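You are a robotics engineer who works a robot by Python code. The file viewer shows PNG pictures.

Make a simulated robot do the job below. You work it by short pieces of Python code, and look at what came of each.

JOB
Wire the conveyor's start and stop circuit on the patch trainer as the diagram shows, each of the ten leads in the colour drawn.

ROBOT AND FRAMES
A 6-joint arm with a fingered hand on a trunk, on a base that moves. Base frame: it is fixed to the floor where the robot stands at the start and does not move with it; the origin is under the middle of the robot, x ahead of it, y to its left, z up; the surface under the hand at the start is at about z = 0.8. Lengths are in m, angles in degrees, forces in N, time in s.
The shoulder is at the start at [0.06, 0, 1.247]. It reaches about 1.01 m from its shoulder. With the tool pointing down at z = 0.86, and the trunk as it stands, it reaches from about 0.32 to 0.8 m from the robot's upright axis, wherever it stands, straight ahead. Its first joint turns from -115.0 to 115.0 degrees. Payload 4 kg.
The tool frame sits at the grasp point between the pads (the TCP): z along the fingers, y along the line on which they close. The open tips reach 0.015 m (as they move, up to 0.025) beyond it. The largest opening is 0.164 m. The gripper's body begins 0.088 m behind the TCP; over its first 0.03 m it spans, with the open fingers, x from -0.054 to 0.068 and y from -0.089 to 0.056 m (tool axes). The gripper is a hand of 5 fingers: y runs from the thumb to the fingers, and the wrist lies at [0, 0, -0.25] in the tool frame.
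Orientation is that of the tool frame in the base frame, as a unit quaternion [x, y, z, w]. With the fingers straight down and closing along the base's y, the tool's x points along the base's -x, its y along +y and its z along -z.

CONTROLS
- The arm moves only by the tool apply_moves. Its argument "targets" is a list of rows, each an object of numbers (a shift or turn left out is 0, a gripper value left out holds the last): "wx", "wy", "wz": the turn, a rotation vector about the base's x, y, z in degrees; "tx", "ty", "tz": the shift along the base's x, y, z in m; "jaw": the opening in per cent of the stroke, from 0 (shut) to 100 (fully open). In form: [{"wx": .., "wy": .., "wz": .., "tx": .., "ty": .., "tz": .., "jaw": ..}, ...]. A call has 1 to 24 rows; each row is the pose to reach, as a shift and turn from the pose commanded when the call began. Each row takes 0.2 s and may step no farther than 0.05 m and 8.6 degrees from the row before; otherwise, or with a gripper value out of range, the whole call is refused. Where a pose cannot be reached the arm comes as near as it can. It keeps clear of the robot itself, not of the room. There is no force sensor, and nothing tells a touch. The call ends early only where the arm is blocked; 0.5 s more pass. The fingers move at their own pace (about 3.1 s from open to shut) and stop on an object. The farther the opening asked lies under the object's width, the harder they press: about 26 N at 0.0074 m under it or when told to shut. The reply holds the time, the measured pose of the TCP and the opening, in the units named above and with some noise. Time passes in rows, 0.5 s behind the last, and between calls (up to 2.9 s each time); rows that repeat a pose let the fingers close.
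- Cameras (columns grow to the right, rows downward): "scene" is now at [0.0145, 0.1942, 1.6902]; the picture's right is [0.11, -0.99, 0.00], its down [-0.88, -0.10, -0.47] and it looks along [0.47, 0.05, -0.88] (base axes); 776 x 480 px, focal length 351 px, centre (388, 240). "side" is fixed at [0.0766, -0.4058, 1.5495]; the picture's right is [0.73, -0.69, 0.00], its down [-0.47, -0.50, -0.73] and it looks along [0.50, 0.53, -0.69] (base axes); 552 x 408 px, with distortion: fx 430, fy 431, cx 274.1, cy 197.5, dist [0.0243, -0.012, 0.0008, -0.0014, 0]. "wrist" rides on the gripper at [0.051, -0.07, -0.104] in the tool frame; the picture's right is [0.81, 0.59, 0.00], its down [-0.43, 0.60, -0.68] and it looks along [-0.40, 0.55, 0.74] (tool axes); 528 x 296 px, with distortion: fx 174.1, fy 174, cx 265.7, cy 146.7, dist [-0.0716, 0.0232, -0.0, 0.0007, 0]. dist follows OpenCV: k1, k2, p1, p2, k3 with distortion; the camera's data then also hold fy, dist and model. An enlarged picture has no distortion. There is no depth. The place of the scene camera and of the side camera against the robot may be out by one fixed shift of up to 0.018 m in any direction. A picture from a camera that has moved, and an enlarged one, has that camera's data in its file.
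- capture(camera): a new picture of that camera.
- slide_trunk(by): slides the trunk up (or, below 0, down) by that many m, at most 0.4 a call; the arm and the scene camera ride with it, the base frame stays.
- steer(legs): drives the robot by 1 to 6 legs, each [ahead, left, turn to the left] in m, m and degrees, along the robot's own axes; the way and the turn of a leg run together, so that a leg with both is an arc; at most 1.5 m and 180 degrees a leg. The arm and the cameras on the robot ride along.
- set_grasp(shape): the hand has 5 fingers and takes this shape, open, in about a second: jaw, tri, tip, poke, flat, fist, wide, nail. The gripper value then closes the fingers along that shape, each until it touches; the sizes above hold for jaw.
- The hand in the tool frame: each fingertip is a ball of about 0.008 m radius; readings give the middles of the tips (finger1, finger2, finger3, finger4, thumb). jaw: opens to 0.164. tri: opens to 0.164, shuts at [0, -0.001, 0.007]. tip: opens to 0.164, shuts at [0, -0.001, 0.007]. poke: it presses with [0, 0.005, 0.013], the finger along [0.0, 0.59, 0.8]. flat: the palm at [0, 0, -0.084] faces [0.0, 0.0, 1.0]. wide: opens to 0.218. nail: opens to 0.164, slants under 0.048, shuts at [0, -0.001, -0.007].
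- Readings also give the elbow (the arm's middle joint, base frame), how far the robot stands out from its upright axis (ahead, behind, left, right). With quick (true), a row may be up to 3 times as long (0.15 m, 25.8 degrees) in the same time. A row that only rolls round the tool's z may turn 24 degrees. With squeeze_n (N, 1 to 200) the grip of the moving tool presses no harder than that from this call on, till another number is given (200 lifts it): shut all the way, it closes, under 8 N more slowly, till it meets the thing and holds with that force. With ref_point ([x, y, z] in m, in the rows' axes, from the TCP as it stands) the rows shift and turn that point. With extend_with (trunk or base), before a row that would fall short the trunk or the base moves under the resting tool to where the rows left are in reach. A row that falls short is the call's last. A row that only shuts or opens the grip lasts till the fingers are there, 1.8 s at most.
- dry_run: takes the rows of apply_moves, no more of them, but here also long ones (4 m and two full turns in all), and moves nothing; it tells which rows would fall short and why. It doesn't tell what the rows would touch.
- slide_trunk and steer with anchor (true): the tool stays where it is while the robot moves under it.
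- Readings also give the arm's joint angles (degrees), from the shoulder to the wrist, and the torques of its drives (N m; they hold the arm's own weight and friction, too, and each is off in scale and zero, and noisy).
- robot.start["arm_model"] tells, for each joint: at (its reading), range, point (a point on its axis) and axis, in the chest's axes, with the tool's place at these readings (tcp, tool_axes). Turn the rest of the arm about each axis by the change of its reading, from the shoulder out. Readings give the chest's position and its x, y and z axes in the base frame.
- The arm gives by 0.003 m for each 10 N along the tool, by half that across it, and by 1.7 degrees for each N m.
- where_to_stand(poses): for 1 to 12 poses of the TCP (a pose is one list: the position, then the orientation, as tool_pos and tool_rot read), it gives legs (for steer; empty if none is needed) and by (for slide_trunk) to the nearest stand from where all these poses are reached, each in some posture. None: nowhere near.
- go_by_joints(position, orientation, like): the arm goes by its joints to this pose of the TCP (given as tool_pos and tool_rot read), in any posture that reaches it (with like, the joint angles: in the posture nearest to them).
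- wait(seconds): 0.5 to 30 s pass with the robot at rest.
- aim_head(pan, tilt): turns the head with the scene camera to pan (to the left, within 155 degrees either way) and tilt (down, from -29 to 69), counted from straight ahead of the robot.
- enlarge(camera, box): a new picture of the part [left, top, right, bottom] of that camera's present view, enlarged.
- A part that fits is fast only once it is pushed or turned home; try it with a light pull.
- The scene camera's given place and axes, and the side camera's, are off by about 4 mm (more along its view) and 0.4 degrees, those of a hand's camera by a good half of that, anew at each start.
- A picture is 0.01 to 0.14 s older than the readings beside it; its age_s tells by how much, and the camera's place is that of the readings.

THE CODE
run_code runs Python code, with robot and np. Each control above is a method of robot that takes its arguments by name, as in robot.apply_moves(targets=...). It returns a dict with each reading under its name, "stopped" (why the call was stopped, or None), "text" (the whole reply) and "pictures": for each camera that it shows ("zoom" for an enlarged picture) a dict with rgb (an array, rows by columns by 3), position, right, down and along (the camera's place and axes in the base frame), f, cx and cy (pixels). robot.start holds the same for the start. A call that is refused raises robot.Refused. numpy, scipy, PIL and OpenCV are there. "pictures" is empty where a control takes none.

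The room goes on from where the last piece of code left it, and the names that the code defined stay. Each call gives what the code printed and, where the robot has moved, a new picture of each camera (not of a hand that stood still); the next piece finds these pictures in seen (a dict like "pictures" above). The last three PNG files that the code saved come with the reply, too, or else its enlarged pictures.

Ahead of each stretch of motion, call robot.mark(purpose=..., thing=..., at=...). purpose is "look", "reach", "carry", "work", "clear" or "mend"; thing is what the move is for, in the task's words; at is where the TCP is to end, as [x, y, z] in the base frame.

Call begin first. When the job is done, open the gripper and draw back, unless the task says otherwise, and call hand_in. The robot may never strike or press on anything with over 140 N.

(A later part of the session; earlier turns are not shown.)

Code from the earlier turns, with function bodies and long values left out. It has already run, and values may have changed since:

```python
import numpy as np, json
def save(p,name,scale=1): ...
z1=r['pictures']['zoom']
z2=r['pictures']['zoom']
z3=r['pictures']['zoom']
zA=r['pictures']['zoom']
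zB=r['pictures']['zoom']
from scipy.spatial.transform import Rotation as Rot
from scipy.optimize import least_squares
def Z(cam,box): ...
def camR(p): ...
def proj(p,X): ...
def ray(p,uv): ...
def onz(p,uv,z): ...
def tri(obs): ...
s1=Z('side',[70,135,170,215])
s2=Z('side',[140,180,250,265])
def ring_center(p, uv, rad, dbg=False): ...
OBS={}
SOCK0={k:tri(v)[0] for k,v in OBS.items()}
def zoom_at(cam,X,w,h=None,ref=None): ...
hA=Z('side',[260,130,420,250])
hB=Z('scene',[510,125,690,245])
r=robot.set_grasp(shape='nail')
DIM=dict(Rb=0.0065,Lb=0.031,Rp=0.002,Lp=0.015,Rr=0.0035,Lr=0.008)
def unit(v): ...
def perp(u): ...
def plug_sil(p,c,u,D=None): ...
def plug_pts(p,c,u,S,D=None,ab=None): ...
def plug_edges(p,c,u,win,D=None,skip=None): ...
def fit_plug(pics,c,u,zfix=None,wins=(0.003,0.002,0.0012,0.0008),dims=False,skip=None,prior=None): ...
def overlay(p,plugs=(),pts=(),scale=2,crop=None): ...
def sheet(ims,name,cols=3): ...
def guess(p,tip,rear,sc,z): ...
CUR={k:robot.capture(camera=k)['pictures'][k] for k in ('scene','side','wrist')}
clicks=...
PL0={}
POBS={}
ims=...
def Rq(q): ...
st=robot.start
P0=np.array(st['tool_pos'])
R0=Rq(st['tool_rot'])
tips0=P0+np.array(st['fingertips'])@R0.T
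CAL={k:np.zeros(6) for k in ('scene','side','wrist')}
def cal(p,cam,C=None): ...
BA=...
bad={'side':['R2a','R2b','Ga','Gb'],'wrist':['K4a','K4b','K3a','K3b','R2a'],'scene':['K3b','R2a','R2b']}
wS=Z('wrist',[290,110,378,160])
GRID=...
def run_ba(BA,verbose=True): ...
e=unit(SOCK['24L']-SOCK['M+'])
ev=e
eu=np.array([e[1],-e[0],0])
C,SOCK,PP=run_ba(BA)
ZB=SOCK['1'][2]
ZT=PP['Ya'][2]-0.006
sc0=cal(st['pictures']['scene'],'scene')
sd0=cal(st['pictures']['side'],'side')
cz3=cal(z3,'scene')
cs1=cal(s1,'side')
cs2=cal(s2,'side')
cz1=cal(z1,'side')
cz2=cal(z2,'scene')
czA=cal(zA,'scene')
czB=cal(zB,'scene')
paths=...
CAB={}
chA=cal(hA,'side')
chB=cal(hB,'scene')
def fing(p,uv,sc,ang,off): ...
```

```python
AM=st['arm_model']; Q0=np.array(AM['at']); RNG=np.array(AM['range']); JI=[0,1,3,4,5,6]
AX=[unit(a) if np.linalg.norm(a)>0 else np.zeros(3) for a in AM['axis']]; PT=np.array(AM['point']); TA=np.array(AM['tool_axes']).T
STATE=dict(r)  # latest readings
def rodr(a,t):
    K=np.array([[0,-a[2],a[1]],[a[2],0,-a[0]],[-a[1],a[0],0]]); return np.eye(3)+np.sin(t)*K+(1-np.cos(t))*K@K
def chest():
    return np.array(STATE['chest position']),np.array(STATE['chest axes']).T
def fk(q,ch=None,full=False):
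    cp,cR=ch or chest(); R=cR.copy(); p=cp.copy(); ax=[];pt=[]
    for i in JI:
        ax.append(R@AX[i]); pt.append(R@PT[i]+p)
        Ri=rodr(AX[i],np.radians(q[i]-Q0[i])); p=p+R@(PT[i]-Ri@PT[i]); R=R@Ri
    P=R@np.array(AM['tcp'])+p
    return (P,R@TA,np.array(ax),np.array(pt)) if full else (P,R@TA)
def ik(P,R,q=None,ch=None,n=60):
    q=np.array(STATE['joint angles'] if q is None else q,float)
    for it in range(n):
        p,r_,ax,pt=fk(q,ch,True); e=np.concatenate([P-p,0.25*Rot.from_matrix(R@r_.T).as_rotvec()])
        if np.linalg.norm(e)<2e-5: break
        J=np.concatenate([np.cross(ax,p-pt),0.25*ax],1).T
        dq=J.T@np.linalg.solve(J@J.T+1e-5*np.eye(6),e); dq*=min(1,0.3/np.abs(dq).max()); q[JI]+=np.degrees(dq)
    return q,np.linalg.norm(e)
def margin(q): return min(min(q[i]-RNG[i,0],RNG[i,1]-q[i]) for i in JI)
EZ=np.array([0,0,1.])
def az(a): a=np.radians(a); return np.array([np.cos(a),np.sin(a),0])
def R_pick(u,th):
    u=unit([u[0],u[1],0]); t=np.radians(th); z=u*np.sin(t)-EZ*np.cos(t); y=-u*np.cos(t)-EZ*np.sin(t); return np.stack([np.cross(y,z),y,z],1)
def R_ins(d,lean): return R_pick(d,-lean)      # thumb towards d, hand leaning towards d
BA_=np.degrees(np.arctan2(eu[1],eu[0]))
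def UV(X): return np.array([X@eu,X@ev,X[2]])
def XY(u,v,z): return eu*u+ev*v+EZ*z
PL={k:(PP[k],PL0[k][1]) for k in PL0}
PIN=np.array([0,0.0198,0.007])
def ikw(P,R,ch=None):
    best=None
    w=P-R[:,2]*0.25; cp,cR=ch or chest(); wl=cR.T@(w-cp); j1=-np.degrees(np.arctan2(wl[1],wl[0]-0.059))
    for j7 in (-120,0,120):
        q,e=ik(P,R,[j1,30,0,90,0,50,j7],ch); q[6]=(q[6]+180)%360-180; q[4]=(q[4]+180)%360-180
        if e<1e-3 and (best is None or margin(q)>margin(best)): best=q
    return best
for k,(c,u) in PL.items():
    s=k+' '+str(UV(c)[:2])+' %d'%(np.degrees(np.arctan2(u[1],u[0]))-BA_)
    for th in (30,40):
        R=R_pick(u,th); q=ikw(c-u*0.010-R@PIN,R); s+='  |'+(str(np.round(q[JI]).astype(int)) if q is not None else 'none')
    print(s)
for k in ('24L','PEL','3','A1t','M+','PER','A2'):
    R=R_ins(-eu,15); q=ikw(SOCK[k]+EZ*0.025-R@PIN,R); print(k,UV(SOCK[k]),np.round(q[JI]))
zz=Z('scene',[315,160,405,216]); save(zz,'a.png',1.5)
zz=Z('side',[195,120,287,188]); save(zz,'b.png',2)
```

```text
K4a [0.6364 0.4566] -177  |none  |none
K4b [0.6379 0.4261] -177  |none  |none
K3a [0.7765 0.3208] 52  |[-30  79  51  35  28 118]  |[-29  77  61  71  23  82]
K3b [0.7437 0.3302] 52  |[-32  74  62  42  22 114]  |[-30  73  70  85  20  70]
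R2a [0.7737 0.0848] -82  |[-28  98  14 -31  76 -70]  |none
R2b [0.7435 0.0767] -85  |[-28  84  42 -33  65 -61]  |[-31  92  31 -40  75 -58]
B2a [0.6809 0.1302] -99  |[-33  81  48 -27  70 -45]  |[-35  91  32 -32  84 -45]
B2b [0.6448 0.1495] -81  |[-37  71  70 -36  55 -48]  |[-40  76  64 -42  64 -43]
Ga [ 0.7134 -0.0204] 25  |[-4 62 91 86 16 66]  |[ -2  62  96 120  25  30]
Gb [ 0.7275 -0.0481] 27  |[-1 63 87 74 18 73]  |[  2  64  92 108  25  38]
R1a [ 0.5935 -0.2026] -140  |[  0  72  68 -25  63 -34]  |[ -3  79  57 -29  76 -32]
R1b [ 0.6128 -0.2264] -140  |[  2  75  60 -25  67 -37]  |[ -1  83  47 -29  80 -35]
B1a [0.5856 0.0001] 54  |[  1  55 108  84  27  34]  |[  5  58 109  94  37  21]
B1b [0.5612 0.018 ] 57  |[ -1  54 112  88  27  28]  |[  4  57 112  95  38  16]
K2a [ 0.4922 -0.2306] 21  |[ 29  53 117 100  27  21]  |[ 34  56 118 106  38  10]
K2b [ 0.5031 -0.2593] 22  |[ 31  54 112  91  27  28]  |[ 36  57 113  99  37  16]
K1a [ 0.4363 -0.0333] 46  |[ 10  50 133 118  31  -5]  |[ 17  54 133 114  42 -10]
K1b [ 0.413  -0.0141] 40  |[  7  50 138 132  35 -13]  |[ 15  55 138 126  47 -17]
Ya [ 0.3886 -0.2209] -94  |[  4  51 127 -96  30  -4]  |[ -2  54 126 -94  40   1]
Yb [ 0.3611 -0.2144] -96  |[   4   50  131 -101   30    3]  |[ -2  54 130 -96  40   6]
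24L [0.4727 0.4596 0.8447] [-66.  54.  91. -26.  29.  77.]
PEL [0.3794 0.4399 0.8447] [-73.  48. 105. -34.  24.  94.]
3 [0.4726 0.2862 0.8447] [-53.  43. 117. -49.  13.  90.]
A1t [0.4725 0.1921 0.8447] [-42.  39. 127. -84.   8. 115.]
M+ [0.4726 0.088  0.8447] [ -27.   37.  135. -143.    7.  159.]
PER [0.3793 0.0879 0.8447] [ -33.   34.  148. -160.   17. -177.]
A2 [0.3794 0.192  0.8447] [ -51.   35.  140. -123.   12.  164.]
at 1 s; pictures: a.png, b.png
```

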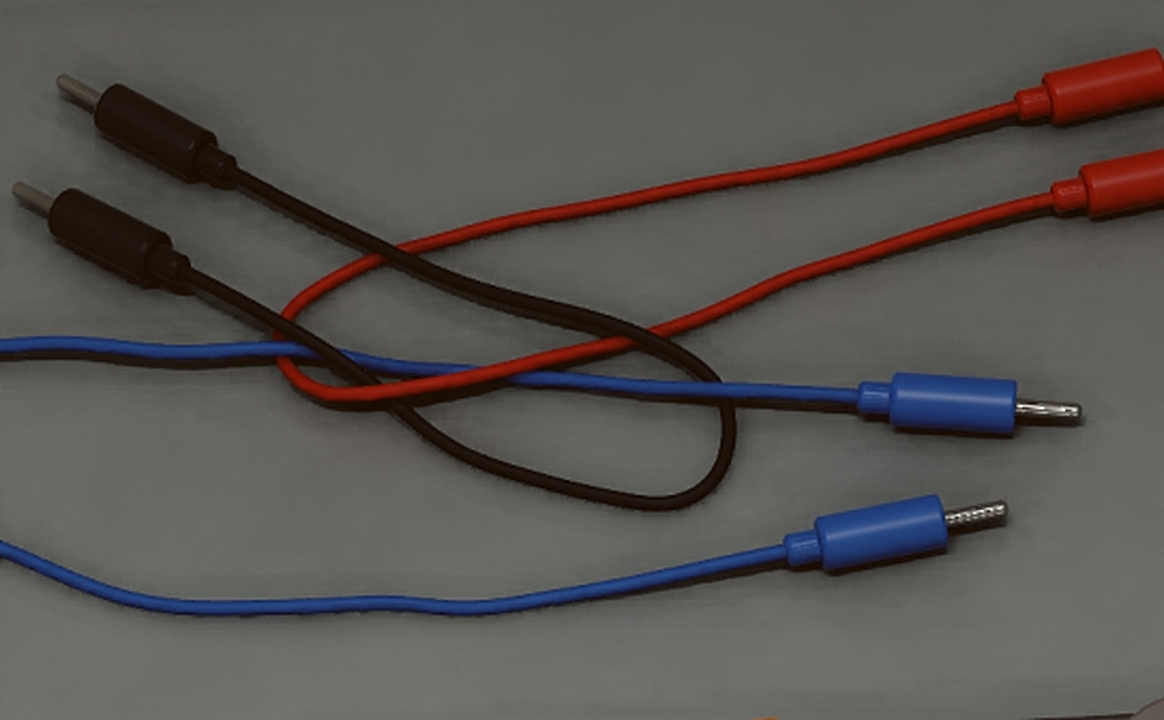

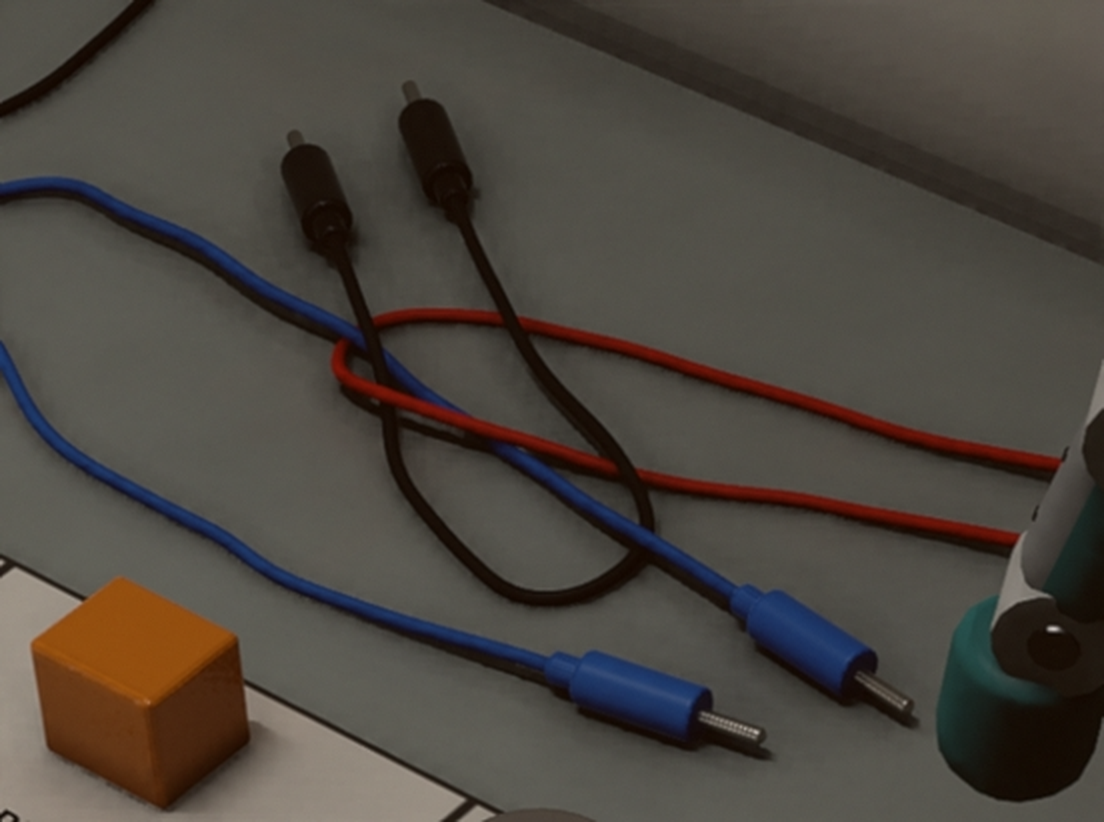

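```python
def stance(u,v,z,h=BA_): return XY(u,v,z),Rot.from_euler('z',h,degrees=True).as_matrix()
# fast closed-form check (wrist centre -> J1,J2,J4; then wrist angles), un-flipped wrist
WR=PT[5]; SH=PT[1]; EL=PT[3]; L1=np.linalg.norm(EL-SH); L2=np.linalg.norm(WR-EL)
a1_0=np.degrees(np.arctan2(np.hypot(*(EL-SH)[:2]),(EL-SH)[2])); d_=WR-EL; a2_0=np.degrees(np.arctan2(np.hypot(*d_[:2]),d_[2]))
def ikc(P,R,ch=None):
    cp,cR=ch or chest(); w=cR.T@(P-R[:,2]*0.25-cp)-SH; Rl=cR.T@R
    j1=-np.degrees(np.arctan2(w[1],w[0])); D=np.hypot(w[0],w[1]); d=np.hypot(D,w[2])
    if d>L1+L2-1e-4: return None
    a=np.degrees(np.arctan2(D,w[2])); a1=a-np.degrees(np.arccos((d*d+L1*L1-L2*L2)/(2*d*L1))); a2=a+np.degrees(np.arccos((d*d+L2*L2-L1*L1)/(2*d*L2)))
    q=Q0.copy(); q[0]=j1; q[1]=Q0[1]+a1-a1_0; q[3]=Q0[3]+(a2-a1)-(a2_0-a1_0)
    Ra=np.eye(3)
    for i in (0,1,3): Ra=Ra@rodr(AX[i],np.radians(q[i]-Q0[i]))
    f=Ra@AX[4]; s=Ra@AX[5]; t=np.cross(s,f); z=Rl[:,2]
    q[5]=np.degrees(np.arccos(np.clip(f@z,-1,1))); q[4]=np.degrees(np.arctan2(z@np.cross(f,t),z@t))
    for i in (4,5): Ra=Ra@rodr(AX[i],np.radians(q[i]-Q0[i]))
    Rt=Ra@TA; q[6]=(Q0[6]+np.degrees(np.arctan2(Rl[:,0]@Rt[:,1],Rl[:,0]@Rt[:,0]))+180)%360-180
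    return q
R=R_pick(PL['K1b'][1],35); P=PL['K1b'][0]; print(ikc(P,R),ikw(P,R))
def score(q):
    if q is None: return -99
    return min(q[3]-15,147-q[3],81-q[5],q[5]-8,(164-abs(q[4]))/3,112-abs(q[0]),q[1]+18)
def pk(k,th=33):
    c,u=PL[k]; R=R_pick(u,th); return c-u*0.01-R@PIN,R
def ins(k,d=None):
    R=R_ins(-eu if d is None else d,15); return SOCK[k]+EZ*0.03-R@PIN,R
sets={'right':[pk(k) for k in ('K1a','K1b','K2a','Ya','Yb','B1a','Ga')]+[ins(k) for k in ('3','4','A1t','A1b','M+','24','M-','PER','0R','PEL')],
'right+R1':[pk(k) for k in ('K1a','K1b','K2a','Ya','Yb','B1a','Ga','R1a')]+[ins(k) for k in ('3','4','A1t','A1b','M+','24','M-','24R')],
'back':[pk(k) for k in ('K3b','R2b','B2b')]+[ins(k) for k in ('3','2L','13','2R','24L','1','0L')],
'K4':[pk('K4b',28)]+[ins(k) for k in ('3',)],
'all':[pk(k) for k in ('K1a','K1b','K2a','Ya','Yb','B1a','Ga','R1a','K3b','R2b','B2b')]+[ins(k) for k in SOCK]}
for nm,S in sets.items():
    out=[]
    for u in (0.03,0,-.04,-.08,-.12):
        for v in np.arange(-.2,.55,.05):
            for z in (1.0,1.05,1.1,1.15,1.2,1.25,1.35):
                ch=stance(u,v,z); out.append((round(min(score(ikc(P,R,ch)) for P,R in S),1),u,round(v,2),z))
    out.sort(reverse=True); print(nm,[tuple(float(x) for x in o) for o in out[:8]])
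```

```text
[ 11.1827  55.5885   0.     136.8899 130.6452  42.0657 -16.6291] [ 11.2491  55.6077   0.     136.9014 130.6112  42.0737 -16.674 ]
right [(17.4, -0.12, 0.25, 1.05), (16.4, -0.12, 0.25, 1.0), (16.4, -0.12, 0.2, 1.0), (15.4, -0.12, -0.0, 1.0), (14.4, -0.12, 0.15, 1.0), (14.3, -0.12, 0.2, 1.05), (14.3, -0.12, -0.05, 1.0), (14.1, -0.12, -0.05, 1.05)]
right+R1 [(3.6, -0.04, -0.05, 1.15), (2.9, -0.04, -0.1, 1.15), (2.6, 0.03, -0.1, 1.35), (2.2, 0.0, -0.15, 1.2), (2.2, -0.04, -0.15, 1.2), (1.9, 0.0, -0.1, 1.35), (1.7, -0.04, -0.15, 1.15), (1.6, 0.0, -0.15, 1.35)]
back [(14.1, 0.03, -0.0, 1.1), (13.4, 0.0, 0.05, 1.1), (12.2, -0.04, 0.15, 1.05), (12.0, 0.03, -0.05, 1.15), (11.7, -0.04, 0.1, 1.1), (11.4, 0.0, 0.05, 1.05), (11.4, -0.04, 0.2, 1.0), (11.2, 0.0, 0.1, 1.05)]
K4 [(5.2, 0.03, 0.5, 1.35), (4.0, 0.03, 0.45, 1.15), (3.6, 0.03, 0.5, 1.15), (3.5, 0.03, 0.45, 1.35), (2.3, 0.03, 0.5, 1.2), (1.4, 0.03, 0.4, 1.25), (1.2, 0.03, 0.4, 1.15), (0.8, 0.03, 0.2, 1.25)]
all [(0.4, 0.03, -0.1, 1.25), (-0.8, -0.04, -0.0, 1.1), (-1.0, -0.04, -0.0, 1.15), (-1.3, 0.0, -0.05, 1.25), (-1.5, 0.0, -0.05, 1.2), (-1.5, 0.0, -0.1, 1.2), (-1.7, 0.03, -0.0, 1.35), (-1.7, 0.03, -0.15, 1.2)]
at 1 s; pictures: none, as the robot has not moved
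```

```python
def show(ch):
    s=''
    for k in ('K1a','K1b','K2a','Ya','B1a','Ga','R1a','K3b','R2b','B2b'):
        q=ikc(*pk(k),ch); s+=' %s:%s'%(k,None if q is None else np.round(q[3:6]).astype(int))
    print(s); s=''
    for k in ('24L','PEL','3','4','A1t','A1b','A2','24','M+','M-','PER'):
        q=ikc(*ins(k),ch); s+=' %s:%s'%(k,None if q is None else np.round(q[3:6]).astype(int))
    print(s)
for u,v,z in ((0,0,1.11),(0,0,1.05),(-0.06,0,1.1),(-0.06,0.05,1.08)):
    print((u,v,z)); show(stance(u,v,z,0))
print('chest corner',tri([(sc0,(380,318)),(sd0,(66,180))]), tri([(sc0,(380,318)),(sd0,(158,298))]))
zz=Z('side',[0,130,280,408]); save(zz,'a.png',2)
zz=Z('scene',[90,280,620,480]); save(zz,'b.png',1.5)
```

```text
(0, 0, 1.11)
 K1a:[143  90  30] K1b:[149 105  29] K2a:[125  79  30] Ya:[136 -72  35] B1a:[116  68  33] Ga:[101  68  19] R1a:[ 74 -25  74] K3b:[74 41 25] R2b:[ 53 -34  71] B2b:[ 77 -35  64]
 24L:[ 94 -19  40] PEL:[108 -23  37] 3:[121 -22  27] 4:[127 -25  26] A1t:[131 -22  21] A1b:[138 -26  20] A2:[144 -30  19] 24:[142 -25  18] M+:[139 -16  16] M-:[146 -20  15] PER:[153 -25  14]
(0, 0, 1.05)
 K1a:[144  73  32] K1b:[151  83  28] K2a:[127  66  32] Ya:[137 -61  38] B1a:[118  59  36] Ga:[102  54  21] R1a:[ 75 -25  78] K3b:[75 35 29] R2b:[ 54 -33  75] B2b:[ 78 -34  68]
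 24L:[ 93 -17  46] PEL:[107 -20  43] 3:[120 -18  34] 4:[126 -20  34] A1t:[130 -16  30] A1b:[137 -18  29] A2:[143 -20  30] 24:[140 -16  28] M+:[138 -10  26] M-:[145 -11  26] PER:[152 -13  26]
(-0.06, 0, 1.1)
 K1a:[134  82  30] K1b:[140  96  27] K2a:[117  72  29] Ya:[126 -62  38] B1a:[105  60  35] Ga:[87 50 22] R1a:[ 54 -24  83] K3b:[55 31 34] R2b:None B2b:[ 60 -34  70]
 24L:[ 85 -17  44] PEL:[102 -20  39] 3:[112 -18  30] 4:[119 -21  29] A1t:[122 -17  25] A1b:[129 -20  23] A2:[136 -23  22] 24:[132 -18  21] M+:[128 -10  21] M-:[136 -13  18] PER:[144 -17  17]
(-0.06, 0.05, 1.08)
 K1a:[131  70  33] K1b:[138  80  30] K2a:[112  62  33] Ya:[124 -62  37] B1a:[103  54  39] Ga:[86 47 26] R1a:[ 51 -26  85] K3b:[61 34 35] R2b:[ 26 -33  81] B2b:[ 68 -35  67]
 24L:[ 94 -17  41] PEL:[110 -20  37] 3:[117 -16  30] 4:[124 -19  28] A1t:[125 -13  25] A1b:[133 -15  23] A2:[140 -18  22] 24:[135 -13  22] M+:[130  -5  23] M-:[138  -6  20] PER:[146  -7  19]
chest corner (array([0.1815, 0.2138, 1.0797]), [np.float64(0.005865032641493895), np.float64(0.005865032641493901)]) (array([0.2885, 0.2368, 0.6289]), [np.float64(0.012727332887673897), np.float64(0.012727332887673996)])
at 1 s; pictures: a.png, b.png
```

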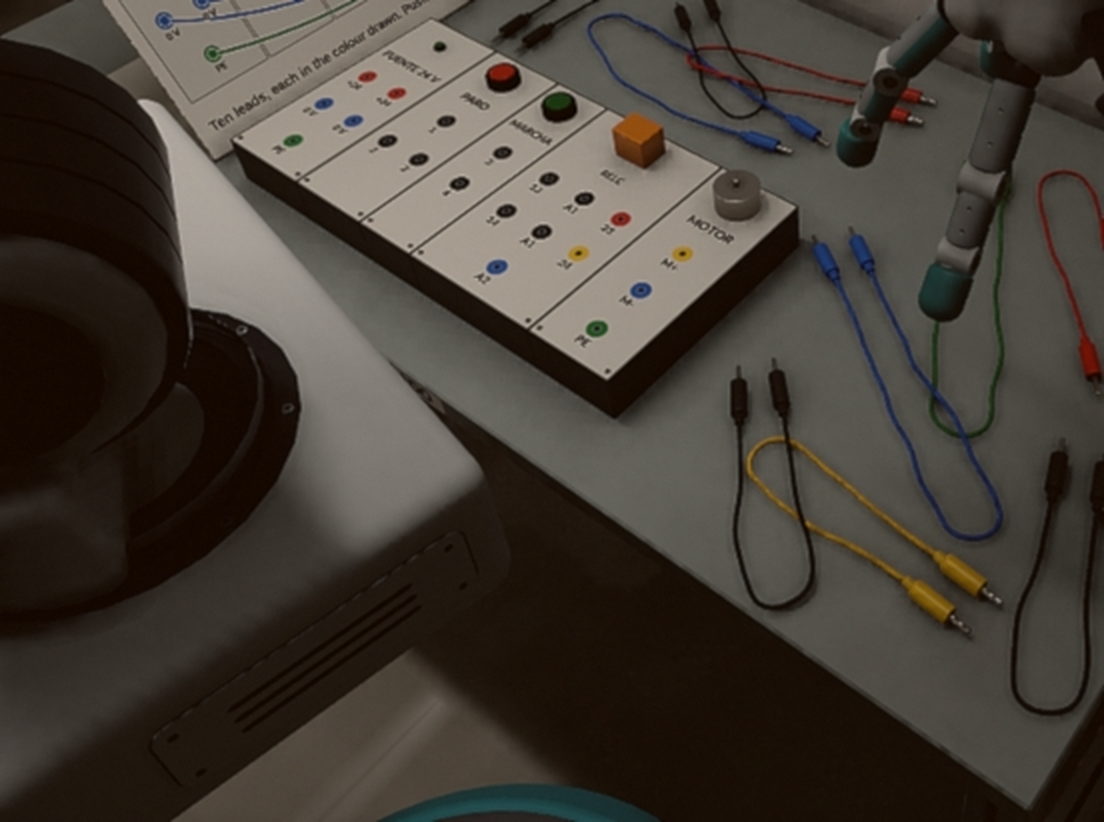

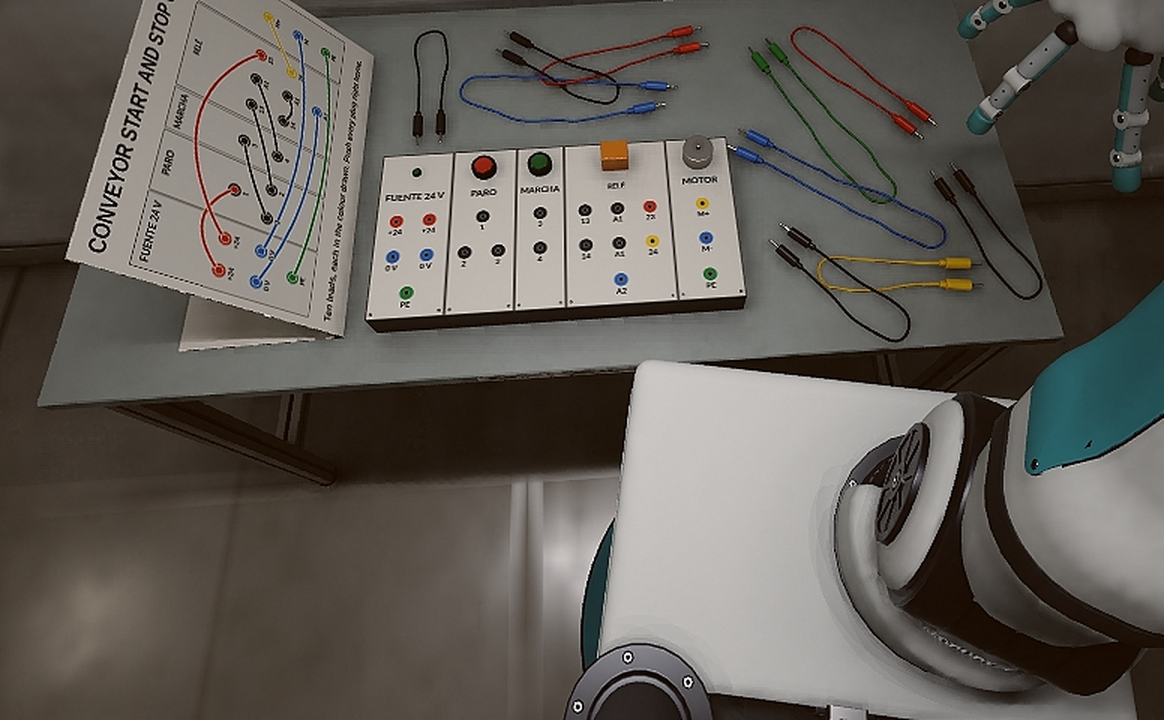

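```python
from scipy.interpolate import PchipInterpolator
FANG=[-18,54,126,198,-90]
def jaw2r(j): return 0.008+0.082*j/100
def r2jaw(r_): return (r_-0.008)/0.082*100
DIST=lambda rho: np.radians(np.interp(rho,[0.008,0.09],[-10,9]))
def finger_pts(rho,zt=0.007):
    B=np.array([0.046,-0.085]); a=DIST(rho); T=np.array([rho,zt]); D=T-0.023*np.array([np.sin(a),np.cos(a)])
    d=D-B; n=min(np.linalg.norm(d),0.0809); e=d/np.linalg.norm(d); x=(n*n+0.048**2-0.033**2)/(2*n); M=B+e*x+np.array([e[1],-e[0]])*np.sqrt(max(0.048**2-x*x,0))
    return B,M,D,T
def hand_spheres(rhos):
    S=[];names=[]
    for i,(an,rho) in enumerate(zip(FANG,rhos)):
        B,M,D,T=finger_pts(rho); e=az(an)
        for p,q,r0,r1,n in ((T,D,.008,.0095,4),(D,M,.0105,.012,4),(M,B,.0125,.012,5)):
            for f in np.linspace(0,1,n):
                w=p+(q-p)*f; S.append([*(e*w[0]+EZ*w[1]),r0+(r1-r0)*f]); names.append('f%d'%(i+1)+('tip' if p is T and f==0 else ''))
        S.append([*(e*0.036+EZ*-0.108),0.023]); names.append('palm')
    for z,r_ in ((-0.13,0.046),(-0.17,0.045),(-0.21,0.05),(-0.25,0.06)): S.append([0,0,z,r_]); names.append('wrist')
    S.append([0.053,-0.073,-0.112,0.022]); names.append('cam'); S.append([0.038,-0.052,-0.125,0.014]); names.append('cam')
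    return np.array(S),names
BU=(0.350,0.565); BV=(0.048,0.483)
INS={}   # sockets that hold a plug
def boxd(p,lo,hi):
    d=np.maximum(np.array(lo)-p,p-np.array(hi)); return np.linalg.norm(np.maximum(d,0),axis=1)+np.minimum(d.max(1),0)
def cyld(p,u,v,R_,z1):
    d=np.stack([np.hypot(p[:,0]-u,p[:,1]-v)-R_,p[:,2]-z1],1); return np.linalg.norm(np.maximum(d,0),axis=1)+np.minimum(d.max(1),0)
def env_dist(X,ignore=()):
    p=np.stack([X@eu,X@ev,X[:,2]],1); o=UV(SOCK['24L'])[:2]-np.array([0.4727,0.4596]); p[:,:2]-=o
    E={'table':boxd(p,(0.29,-0.33,0.7),(0.85,0.86,ZT)),'board':boxd(p,(BU[0],BV[0],0.7),(BU[1],BV[1],ZB)),'wall':0.87-p[:,0],
       'PARO':cyld(p,0.5393,0.356,0.016,ZB+0.014),'MARCHA':cyld(p,0.5393,0.286,0.016,ZB+0.014),'lamp':cyld(p,0.5393,0.44,0.006,ZB+0.008),
       'relay':boxd(p,(0.525,0.176,0.7),(0.554,0.208,ZB+0.033)),'motor':cyld(p,0.5393,0.088,0.018,ZB+0.028)}
    n=unit([0,-0.26,0.148]); dc=(p-np.array([0,0.523,ZT]))@n
    E['card']=np.maximum.reduce([dc,0.34-p[:,0],p[:,0]-0.77,p[:,2]-1.066])
    for k in INS:
        s=UV(SOCK[k]); E['plug '+k]=np.minimum(cyld(p,s[0]-o[0],s[1]-o[1],0.006,ZB+0.029),cyld(p,s[0]-o[0],s[1]-o[1],0.0035,ZB+0.038))
    return {k:v for k,v in E.items() if k not in ignore}
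def clearance(P,R,rhos,ignore=(),notips=False):
    S,nm=hand_spheres(rhos); X=P+S[:,:3]@R.T; out=[]
    for k,d in env_dist(X,ignore).items():
        d=d-S[:,3]
        if notips and k in('table','board'): d=np.where([n in('f2tip','f3tip') for n in nm],1,d)
        i=np.argmin(d); out.append((round(d[i]*1e3,1),k,nm[i]))
    return sorted(out)
# commanded state: TCP, yaw (unwrapped), lean, jaw
CMD=dict(P=np.array([0.4633,-0.1324,1.1268]),psi=-90.,th=0.,jaw=100.)
HOLD=dict(rhos=None)
def Rof(psi,th): return R_pick(az(psi),th)
def pinch_now(ref=None): return CMD['P']+Rof(CMD['psi'],CMD['th'])@(PIN if ref is None else ref)
def W(X=None,psi=None,th=None,jaw=None,v=0.2): return dict(X=X,psi=psi,th=th,jaw=jaw,v=v)
def plan(wps,ref=None,acc=0.5,wmax=8.3,stop_v=0.25):
    ref=PIN if ref is None else ref
    K=[[*pinch_now(ref),CMD['psi'],CMD['th'],CMD['jaw']]]; V=[]
    for w in wps:
        k=list(K[-1])
        if w['X'] is not None: k[:3]=list(w['X'])
        for i,n in ((3,'psi'),(4,'th'),(5,'jaw')):
            if w[n] is not None: k[i]=w[n]
        K.append(k); V.append(w['v'])
    K=np.array(K,float); dK=np.diff(K,axis=0)
    T=np.maximum.reduce([np.linalg.norm(dK[:,:3],axis=1)/np.array(V),np.hypot(dK[:,3],dK[:,4])/(wmax*5),np.abs(dK[:,5])/32,np.full(len(V),0.02)])
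    t=np.concatenate([[0],np.cumsum(T)])
    if len(t)>2:
        # positions in table axes, so that moves along one of them stay straight
        M=np.stack([eu,ev,EZ]); KK=K.copy(); KK[:,:3]=K[:,:3]@M.T
        from scipy.interpolate import CubicHermiteSpline
        dv=PchipInterpolator(t,KK).derivative()(t); dv[0]=(KK[1]-KK[0])/T[0]; dv[-1]=(KK[-1]-KK[-2])/T[-1]
        f=CubicHermiteSpline(t,KK,dv); s=np.linspace(0,t[-1],600); Dn=f(s); Dn[:,:3]=Dn[:,:3]@M
    else:
        s=np.linspace(0,t[-1],200); Dn=K[0]+np.outer(s/t[-1],K[1]-K[0])
    Ps=np.array([d[:3]-Rof(d[3],d[4])@ref for d in Dn]); dD=np.diff(Dn,axis=0); seg=np.clip(np.searchsorted(t,(s[1:]+s[:-1])/2)-1,0,len(V)-1)
    dt=np.maximum.reduce([np.linalg.norm(dD[:,:3],axis=1)/np.array(V)[seg],np.linalg.norm(np.diff(Ps,axis=0),axis=1)/0.24,np.hypot(dD[:,3],dD[:,4])/(wmax*5),np.abs(dD[:,5])/32,np.full(len(dD),1e-6)])
    # limit the acceleration of the reference point
    ds=np.linalg.norm(dD[:,:3],axis=1)+1e-9; vv=ds/dt; vv[0]=min(vv[0],0.04); vv[-1]=min(vv[-1],0.02)
    for i in range(1,len(vv)): vv[i]=min(vv[i],np.sqrt(vv[i-1]**2+2*acc*ds[i]))
    for i in range(len(vv)-2,-1,-1): vv[i]=min(vv[i],np.sqrt(vv[i+1]**2+2*acc*ds[i]))
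    dt=np.where(ds>1e-7,np.maximum(dt,ds/vv),dt)
    tt=np.concatenate([[0],np.cumsum(dt)]); n=max(1,int(np.ceil(tt[-1]/0.2-1e-6))); ts=np.arange(1,n+1)*tt[-1]/n
    out=[]
    for x in ts:
        d=np.array([np.interp(x,tt,Dn[:,i]) for i in range(6)]); out.append(dict(P=d[:3]-Rof(d[3],d[4])@ref,psi=d[3],th=d[4],jaw=float(np.clip(d[5],0,100))))
    return out
def check(rows,ignore=(),ch=None,notips=False,quiet=False):
    qs=[];worst={}
    for i,w in enumerate(rows):
        R=Rof(w['psi'],w['th']); q=ikc(w['P'],R,ch)
        if q is None: print('row',i,'out of reach'); return False
        qs.append(q); rh=HOLD['rhos'] if (HOLD['rhos'] is not None and w['jaw']<15) else [jaw2r(w['jaw'])]*5
        for d,k,n in clearance(w['P'],R,rh,ignore,notips)[:4]:
            if k not in worst or d<worst[k][0]: worst[k]=(float(d),k,n,i)
    qs=np.array(qs); jump=np.abs(np.diff(np.vstack([STATE['joint angles'],qs]),axis=0)).max()
    ok=all(margin(q)>0.5 for q in qs) and jump<45
    if not quiet or not ok: print(len(rows),'rows; joints',np.round(qs.min(0)[JI]),np.round(qs.max(0)[JI]),'jump',round(jump),'OK' if ok else 'BAD','| nearest',sorted(worst.values())[:3])
    return ok
def rel_rows(rows):
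    R0_=Rof(CMD['psi'],CMD['th']); T=[]
    for w in rows:
        d=w['P']-CMD['P']; rv=Rot.from_matrix(Rof(w['psi'],w['th'])@R0_.T).as_rotvec(degrees=True)
        T.append(dict(tx=float(d[0]),ty=float(d[1]),tz=float(d[2]),wx=float(rv[0]),wy=float(rv[1]),wz=float(rv[2]),jaw=float(w['jaw'])))
    return T
LOG=[]
def upd(r):
    STATE.update({k:v for k,v in r.items() if k!='pictures'}); LOG.append({k:v for k,v in r.items() if k!='pictures'})
    for k,v in (r.get('pictures') or {}).items(): CUR[k]=v
def tool(): return np.array(STATE['tool_pos']),Rq(STATE['tool_rot'])
def report():
    P,R=tool(); e=Rot.from_matrix(R@Rof(CMD['psi'],CMD['th']).T).as_rotvec(degrees=True)
    print('t',STATE['clock'],'err mm',np.round((P-CMD['P'])*1e3,1),'deg',np.round(e,1),'width',STATE['gripper_width'],'q',np.round(np.array(STATE['joint angles'])[JI]),'stopped',STATE['stopped'])
def tips():
    T=np.array(STATE['fingertips']); print('tips mm',np.round(T*1e3,1).tolist()); return T
def go(rows,**kw):
    n=len(rows); k=int(np.ceil(n/24)); cuts=np.linspace(0,n,k+1).round().astype(int)
    for a,b in zip(cuts[:-1],cuts[1:]):
        r=robot.apply_moves(targets=rel_rows(rows[a:b]),**kw); upd(r)
        if r['stopped']: print('STOPPED',r['text']); report(); return False
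        CMD.update(rows[b-1])
    report(); return True
def mark(purpose,thing,rows): robot.mark(purpose=purpose,thing=thing,at=[float(x) for x in rows[-1]['P']])
# trial plan for the first pick, from the new stand
ch=stance(-0.09,0.07,1.09,0); print(ch[0])
c,u=PL['K1b']; psi=np.degrees(np.arctan2(u[1],u[0]))-360
sv=dict(CMD); CMD['P']=CMD['P']+np.array([ch[0][0],ch[0][1],ch[0][2]-1.2466]); print(CMD['P'])
rows=plan([W(c-u*0.035+EZ*0.07,psi,36,29)]); check(rows,ch=ch); CMD.update(sv)
print(clearance(c-u*0.01+EZ*0.002-Rof(psi,36)@np.array([0,.025,.007]),Rof(psi,36),[.031]*5,notips=True)[:4])
```

```text
[-0.1011  0.0527  1.09  ]
[ 0.3622 -0.0797  0.9702]
27 rows; joints [  9.   7. 111.  -8.  38. -98.] [ 20.  22. 135.  66.  67.  54.] jump 10 OK | nearest [(59.4, 'board', 'f4tip', 26), (64.5, 'table', 'f2tip', 26), (133.7, 'motor', 'f5tip', 26)]
[(np.float64(5.3), 'table', 'f2'), (np.float64(20.0), 'board', 'f4tip'), (np.float64(101.1), 'motor', 'f5tip'), (np.float64(179.5), 'relay', 'f5tip')]
at 1 s; pictures: none, as the robot has not moved
```

```python
def resync():
    P,R=tool(); CMD['P']=P.copy(); x=R[:,0]; p=np.degrees(np.arctan2(-x[0],x[1]))+180
    # x axis is horizontal: x = y cross z
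    best=min((np.linalg.norm(Rof(a,CMD['th'])-R),a) for a in CMD['psi']+np.arange(-30,30,0.05)); CMD['psi']=float(best[1])
robot.mark(purpose='reach',thing='first black lead, plug',at=[float(x) for x in c])
upd(robot.steer(legs=[[-0.10,0.055,0]])); print(STATE['text'])
upd(robot.slide_trunk(by=-0.15)); upd(robot.set_grasp(shape='jaw')); resync(); print(CMD); report()
c,u=PL['K1b']; psi=np.degrees(np.arctan2(u[1],u[0]))-360
rows=plan([W(c-u*0.035+EZ*0.06,psi,36,29)])
if check(rows):
    print(robot.dry_run(targets=rel_rows(rows[::2]))['text'])
    go(rows); tips()
```

```text
clock: 2.0
tool_pos: [0.3598, -0.0737, 1.1294]
tool_rot: [0.0, 1.0, -0.002, 0.002]
gripper_width: 0.1637
shape: nail
fingertips: [[0.1129, -0.0373, -0.0115], [0.0531, 0.0724, 0.007], [-0.0527, 0.072, 0.0074], [-0.1128, -0.0368, -0.0111], [0.0, -0.0896, 0.0077]]
joint angles: [18.1, 6.7, 0.0, 120.7, -0.1, 52.6, -108.1]
joint torques: [1.34, -14.97, -1.28, -11.95, 0.08, -0.07, -0.05]
elbow: [0.0362, 0.0322, 1.5903]
trunk travel left (down, up): [-0.775, 0.215]
robot x, y, heading: [-0.0987, 0.0558, 0.0]
stands out: [0.587, 0.335, 0.319, 0.319]
chest position: [-0.1047, 0.0587, 1.2463]
chest axes: [[1.0, 0.0, 0.0028], [0.0, 1.0, -0.0027], [-0.0028, 0.0027, 1.0]]
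head pan, tilt: [6.2, 62.0]
{'P': array([ 0.3633, -0.0747,  0.9779]), 'psi': -89.99999999999957, 'th': 0.0, 'jaw': 100.0}
t 5.3 err mm [0. 0. 0.] deg [-0.1  0.1 -0. ] width 0.1637 q [  18.    7.  121.   -0.   53. -108.] stopped None
27 rows; joints [  9.   7. 112.  -8.  37. -98.] [ 21.  23. 135.  68.  66.  51.] jump 10 OK | nearest [(52.5, 'board', 'f4tip', 26), (54.5, 'table', 'f2tip', 26), (131.7, 'motor', 'f5tip', 26)]
would fall short: row 12, 13, 14 (row 12: joint 6 at its end (1 is at the shoulder); short by 0.004 m and 112.0 degrees; another posture of the arm reaches the last pose; with extend_with the robot looks for a place from which the rows are in reach)
fingertips at the last pose, as now bent (base frame): [[0.477, 0.009, 0.895], [0.4, -0.034, 0.836], [0.318, 0.032, 0.836], [0.343, 0.117, 0.895], [0.441, 0.102, 0.932]]
t 12.3 err mm [-3.1 -1.1  0.9] deg [-0.  -0.2  0.1] width 0.0462 q [ 21.  17. 135.  68.  37.  48.] stopped None
tips mm [[19.6, -5.8, 1.8], [12.8, 17.8, 1.7], [-13.4, 17.8, 2.1], [-20.3, -6.0, 2.6], [-0.1, -25.7, 2.6]]
at 12 s; pictures: scene, wrist, side
```

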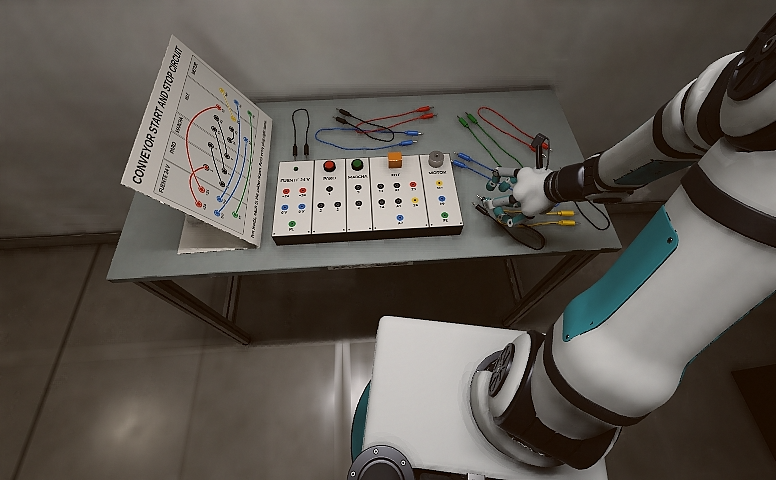

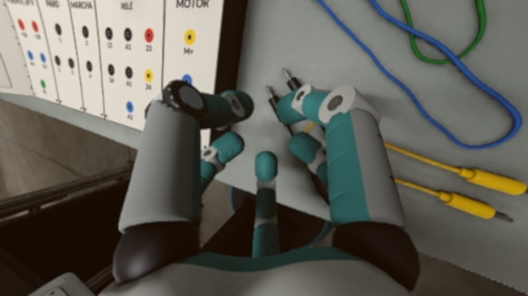

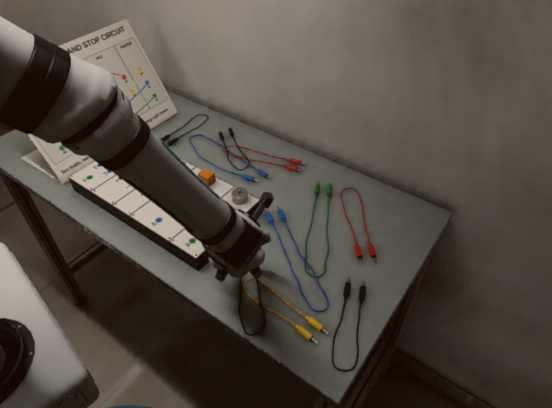

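```python
print(STATE['text'])
P,R=tool()
def cz(cam,X,w): 
    return zoom_at(cam,X,w)
hs=cz('scene',P-R[:,2]*0.04,129); hw=Z('wrist',[180,50,380,230]); hd=cz('side',P-R[:,2]*0.04,110)
save(hs,'a.png',1.5); save(hw,'b.png',2); save(hd,'c.png',1.5)
```

```text
clock: 12.3
tool_pos: [0.3912, 0.0413, 0.8844]
tool_rot: [0.897, -0.314, 0.104, -0.292]
gripper_width: 0.0462
shape: jaw
fingertips: [[0.0196, -0.0058, 0.0018], [0.0128, 0.0178, 0.0017], [-0.0134, 0.0178, 0.0021], [-0.0203, -0.006, 0.0026], [-0.0001, -0.0257, 0.0026]]
joint angles: [20.8, 16.6, 0.0, 135.1, 68.3, 37.1, 48.2]
joint torques: [0.65, -18.07, -1.17, -7.39, 0.34, 0.37, 0.0]
elbow: [0.0876, 0.0084, 1.4261]
joints allow a turn about the tool's z of: [120.0, -220.0]
trunk travel left (down, up): [-0.625, 0.365]
robot x, y, heading: [-0.0986, 0.0558, 0.0]
stands out: [0.553, 0.335, 0.319, 0.319]
chest position: [-0.1001, 0.0566, 1.0969]
chest axes: [[1.0, 0.0, -0.001], [0.0, 1.0, -0.0005], [0.001, 0.0005, 1.0]]
head pan, tilt: [6.2, 62.0]
at 12 s; pictures: a.png, b.png, c.png
```

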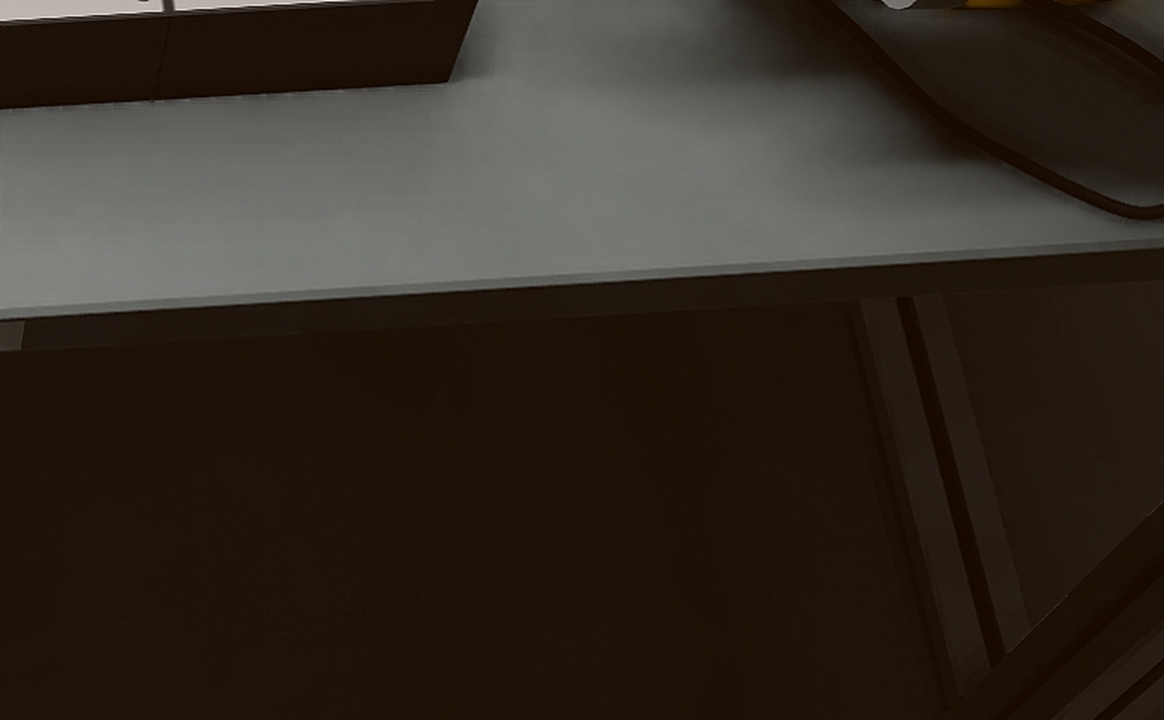

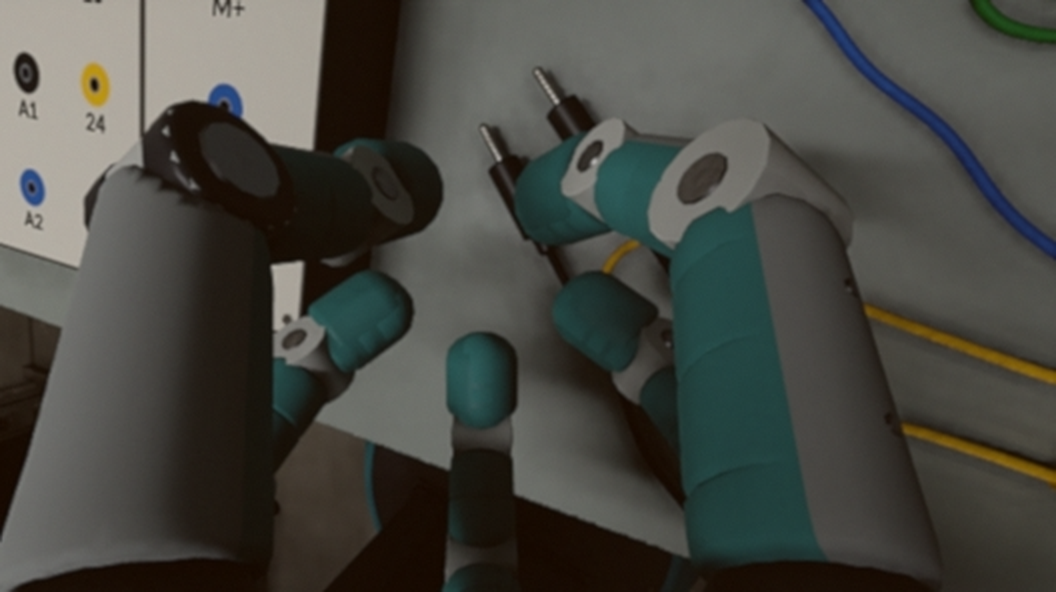

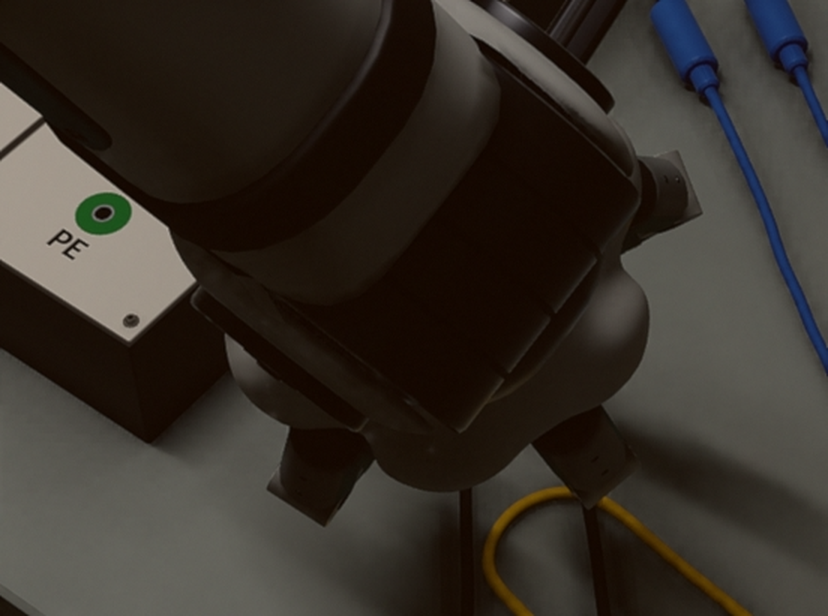

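```python
def refresh():
    for k in ('scene','side','wrist'):
        r_=robot.capture(camera=k); CUR[k]=r_['pictures'][k]
    return r_
r_=refresh(); print(r_.keys()); print(r_['text'])
def ZC(cam,X,w=None):
    w=w or {'scene':129,'side':92,'wrist':88}[cam]
    z=zoom_at(cam,X,w,ref=cal(CUR[cam],cam)); q=cal(z,cam); q['raw']=z; q['cam']=cam; return q
P,R=tool(); hs=ZC('scene',P-R[:,2]*0.04); T=P+np.array(STATE['fingertips'])@R.T
overlay(hs,[PL['K1a'],PL['K1b']],pts=T,scale=1.5).save('a.png')
hw=ZC('wrist',P,200); overlay(hw,[PL['K1a'],PL['K1b']],pts=list(T)+[SOCK[k] for k in ('24','A1b','A2','M-')],scale=2).save('b.png')
```

```text
dict_keys(['stopped', 'text', 'taken', 'pictures'])
taken
at 12 s; pictures: a.png, b.png
```

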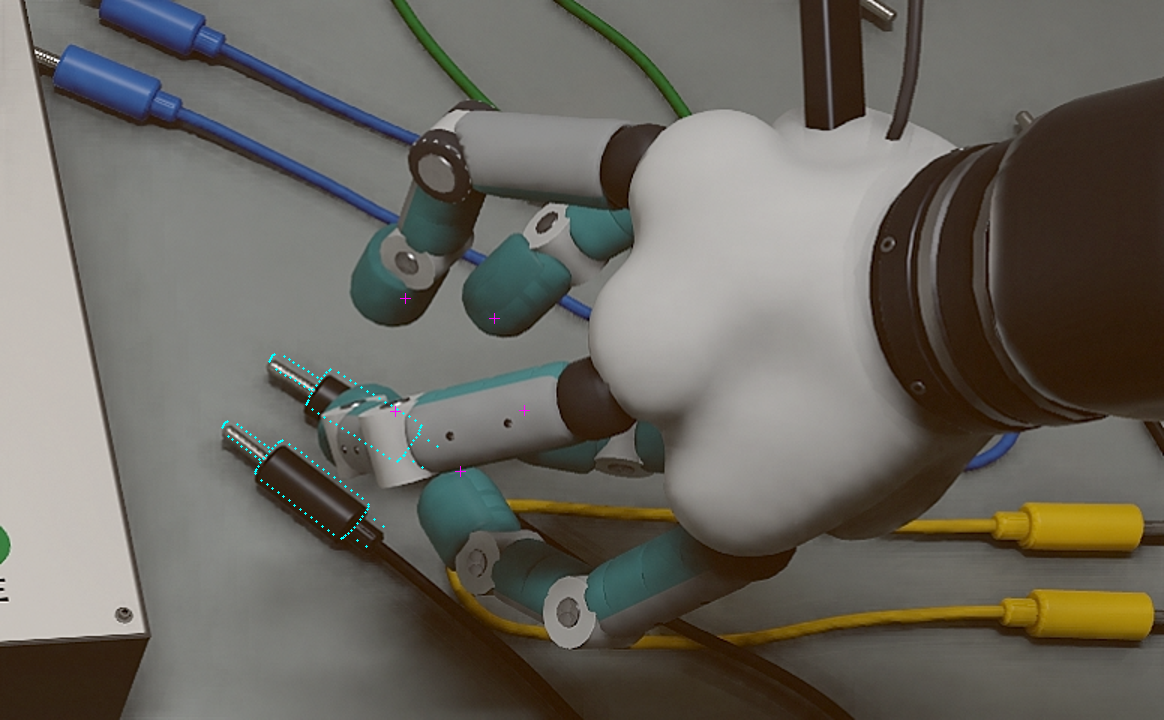

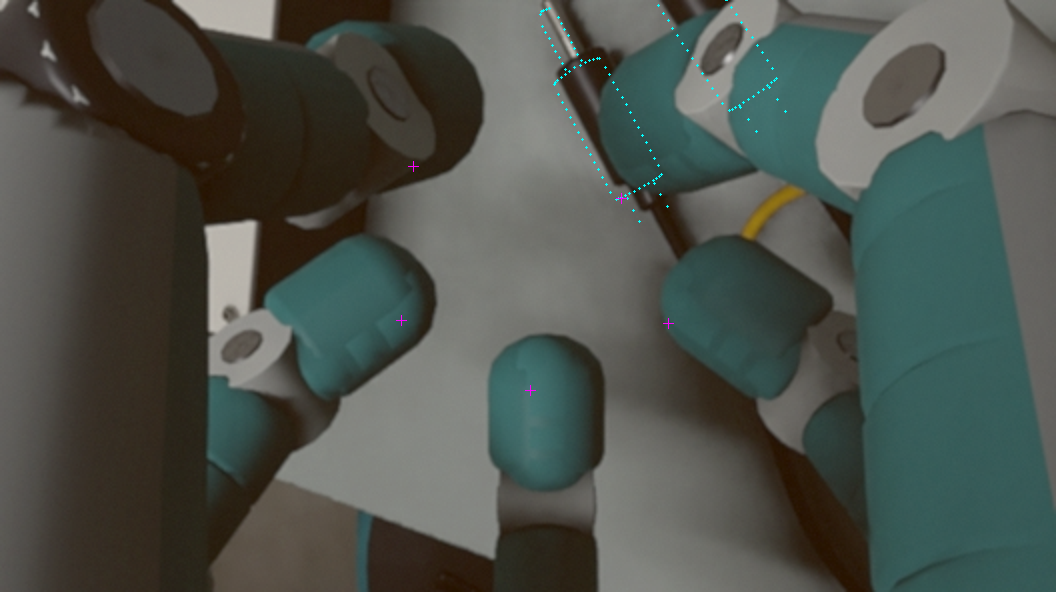

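```python
upd(robot.wait(seconds=0.5)); report(); tips()
P,R=tool()
def totool(p,uv,sc): 
    o,d=ray(p,np.array(uv)/sc); return R.T@(o-P),R.T@d
def fing(p,uv,sc,ang,off):
    o,d=totool(p,uv,sc); a=np.radians(ang); er=np.array([np.cos(a),np.sin(a),0]); n=np.array([-np.sin(a),np.cos(a),0])
    sg=np.sign(o@n); t=(sg*off-o@n)/(d@n); X=o+t*d; return np.round([X@er*1e3,X[2]*1e3],1)
print('thumb scene',fing(hs,(438,173),1.5,-90,.011),fing(hs,(406,262),1.5,-90,.009),fing(hs,(391,287),1.5,-90,0),fing(hs,(635,165),1.5,-90,0))
print('f3 scene',fing(hs,(568,612),1.5,126,.011),fing(hs,(476,562),1.5,126,.009),fing(hs,(455,505),1.5,126,0))
print('f1 scene',fing(hs,(546,222),1.5,-18,.009),fing(hs,(502,295),1.5,-18,0))
print('f1 wrist',fing(hw,(905,85),2,-18,.011),fing(hw,(722,47),2,-18,.009),fing(hw,(675,120),2,-18,0))
print('f2 wrist',fing(hw,(850,345),2,54,.009),fing(hw,(722,298),2,54,0),'f4',fing(hw,(241,346),2,198,.009),fing(hw,(375,298),2,198,0))
for nm,a,b in (('f3',(455,505),(547,390)),('f1',(502,295),(675,120)),('th',(391,287),(410,95))):
    X,e=tri([(hs,np.array(a)/1.5),(hw,np.array(b)/2)]); print(nm,R.T@(X-P)*1e3,e)
```

```text
t 12.8 err mm [-3.1 -1.2  1. ] deg [-0.1 -0.3  0.2] width 0.048 q [ 21.  17. 135.  68.  37.  48.] stopped None
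tips mm [[29.4, -10.3, 6.0], [19.3, 24.6, 5.7], [-18.6, 25.2, 6.1], [-29.4, -9.6, 7.2], [0.0, -31.8, 5.9]]
thumb scene [ 60.4 -43.4] [ 39.4 -15.5] [29.6  5.1] [ 45.6 -85.9]
f3 scene [ 59.8 -43.1] [ 45.7 -11.1] [30.4  5.3]
f1 scene [ 40.2 -13.1] [27.4  2.9]
f1 wrist [ 61.5 -41.3] [ 47.6 -10.4] [32.5  4.9]
f2 wrist [46.1 -4.3] [32.2 10.9] f4 [40.9 -5.8] [26.3  9. ]
f3 [-15.5324  25.6999   8.658 ] [np.float64(0.0003913808037761365), np.float64(0.0003913808037761325)]
f1 [30.1721 -7.158   8.2533] [np.float64(0.0008365760382007934), np.float64(0.0008365760382009111)]
th [  3.1932 -29.6704   9.5496] [np.float64(0.0016257881866359718), np.float64(0.0016257881866359723)]
at 13 s; pictures: scene, wrist, side
```

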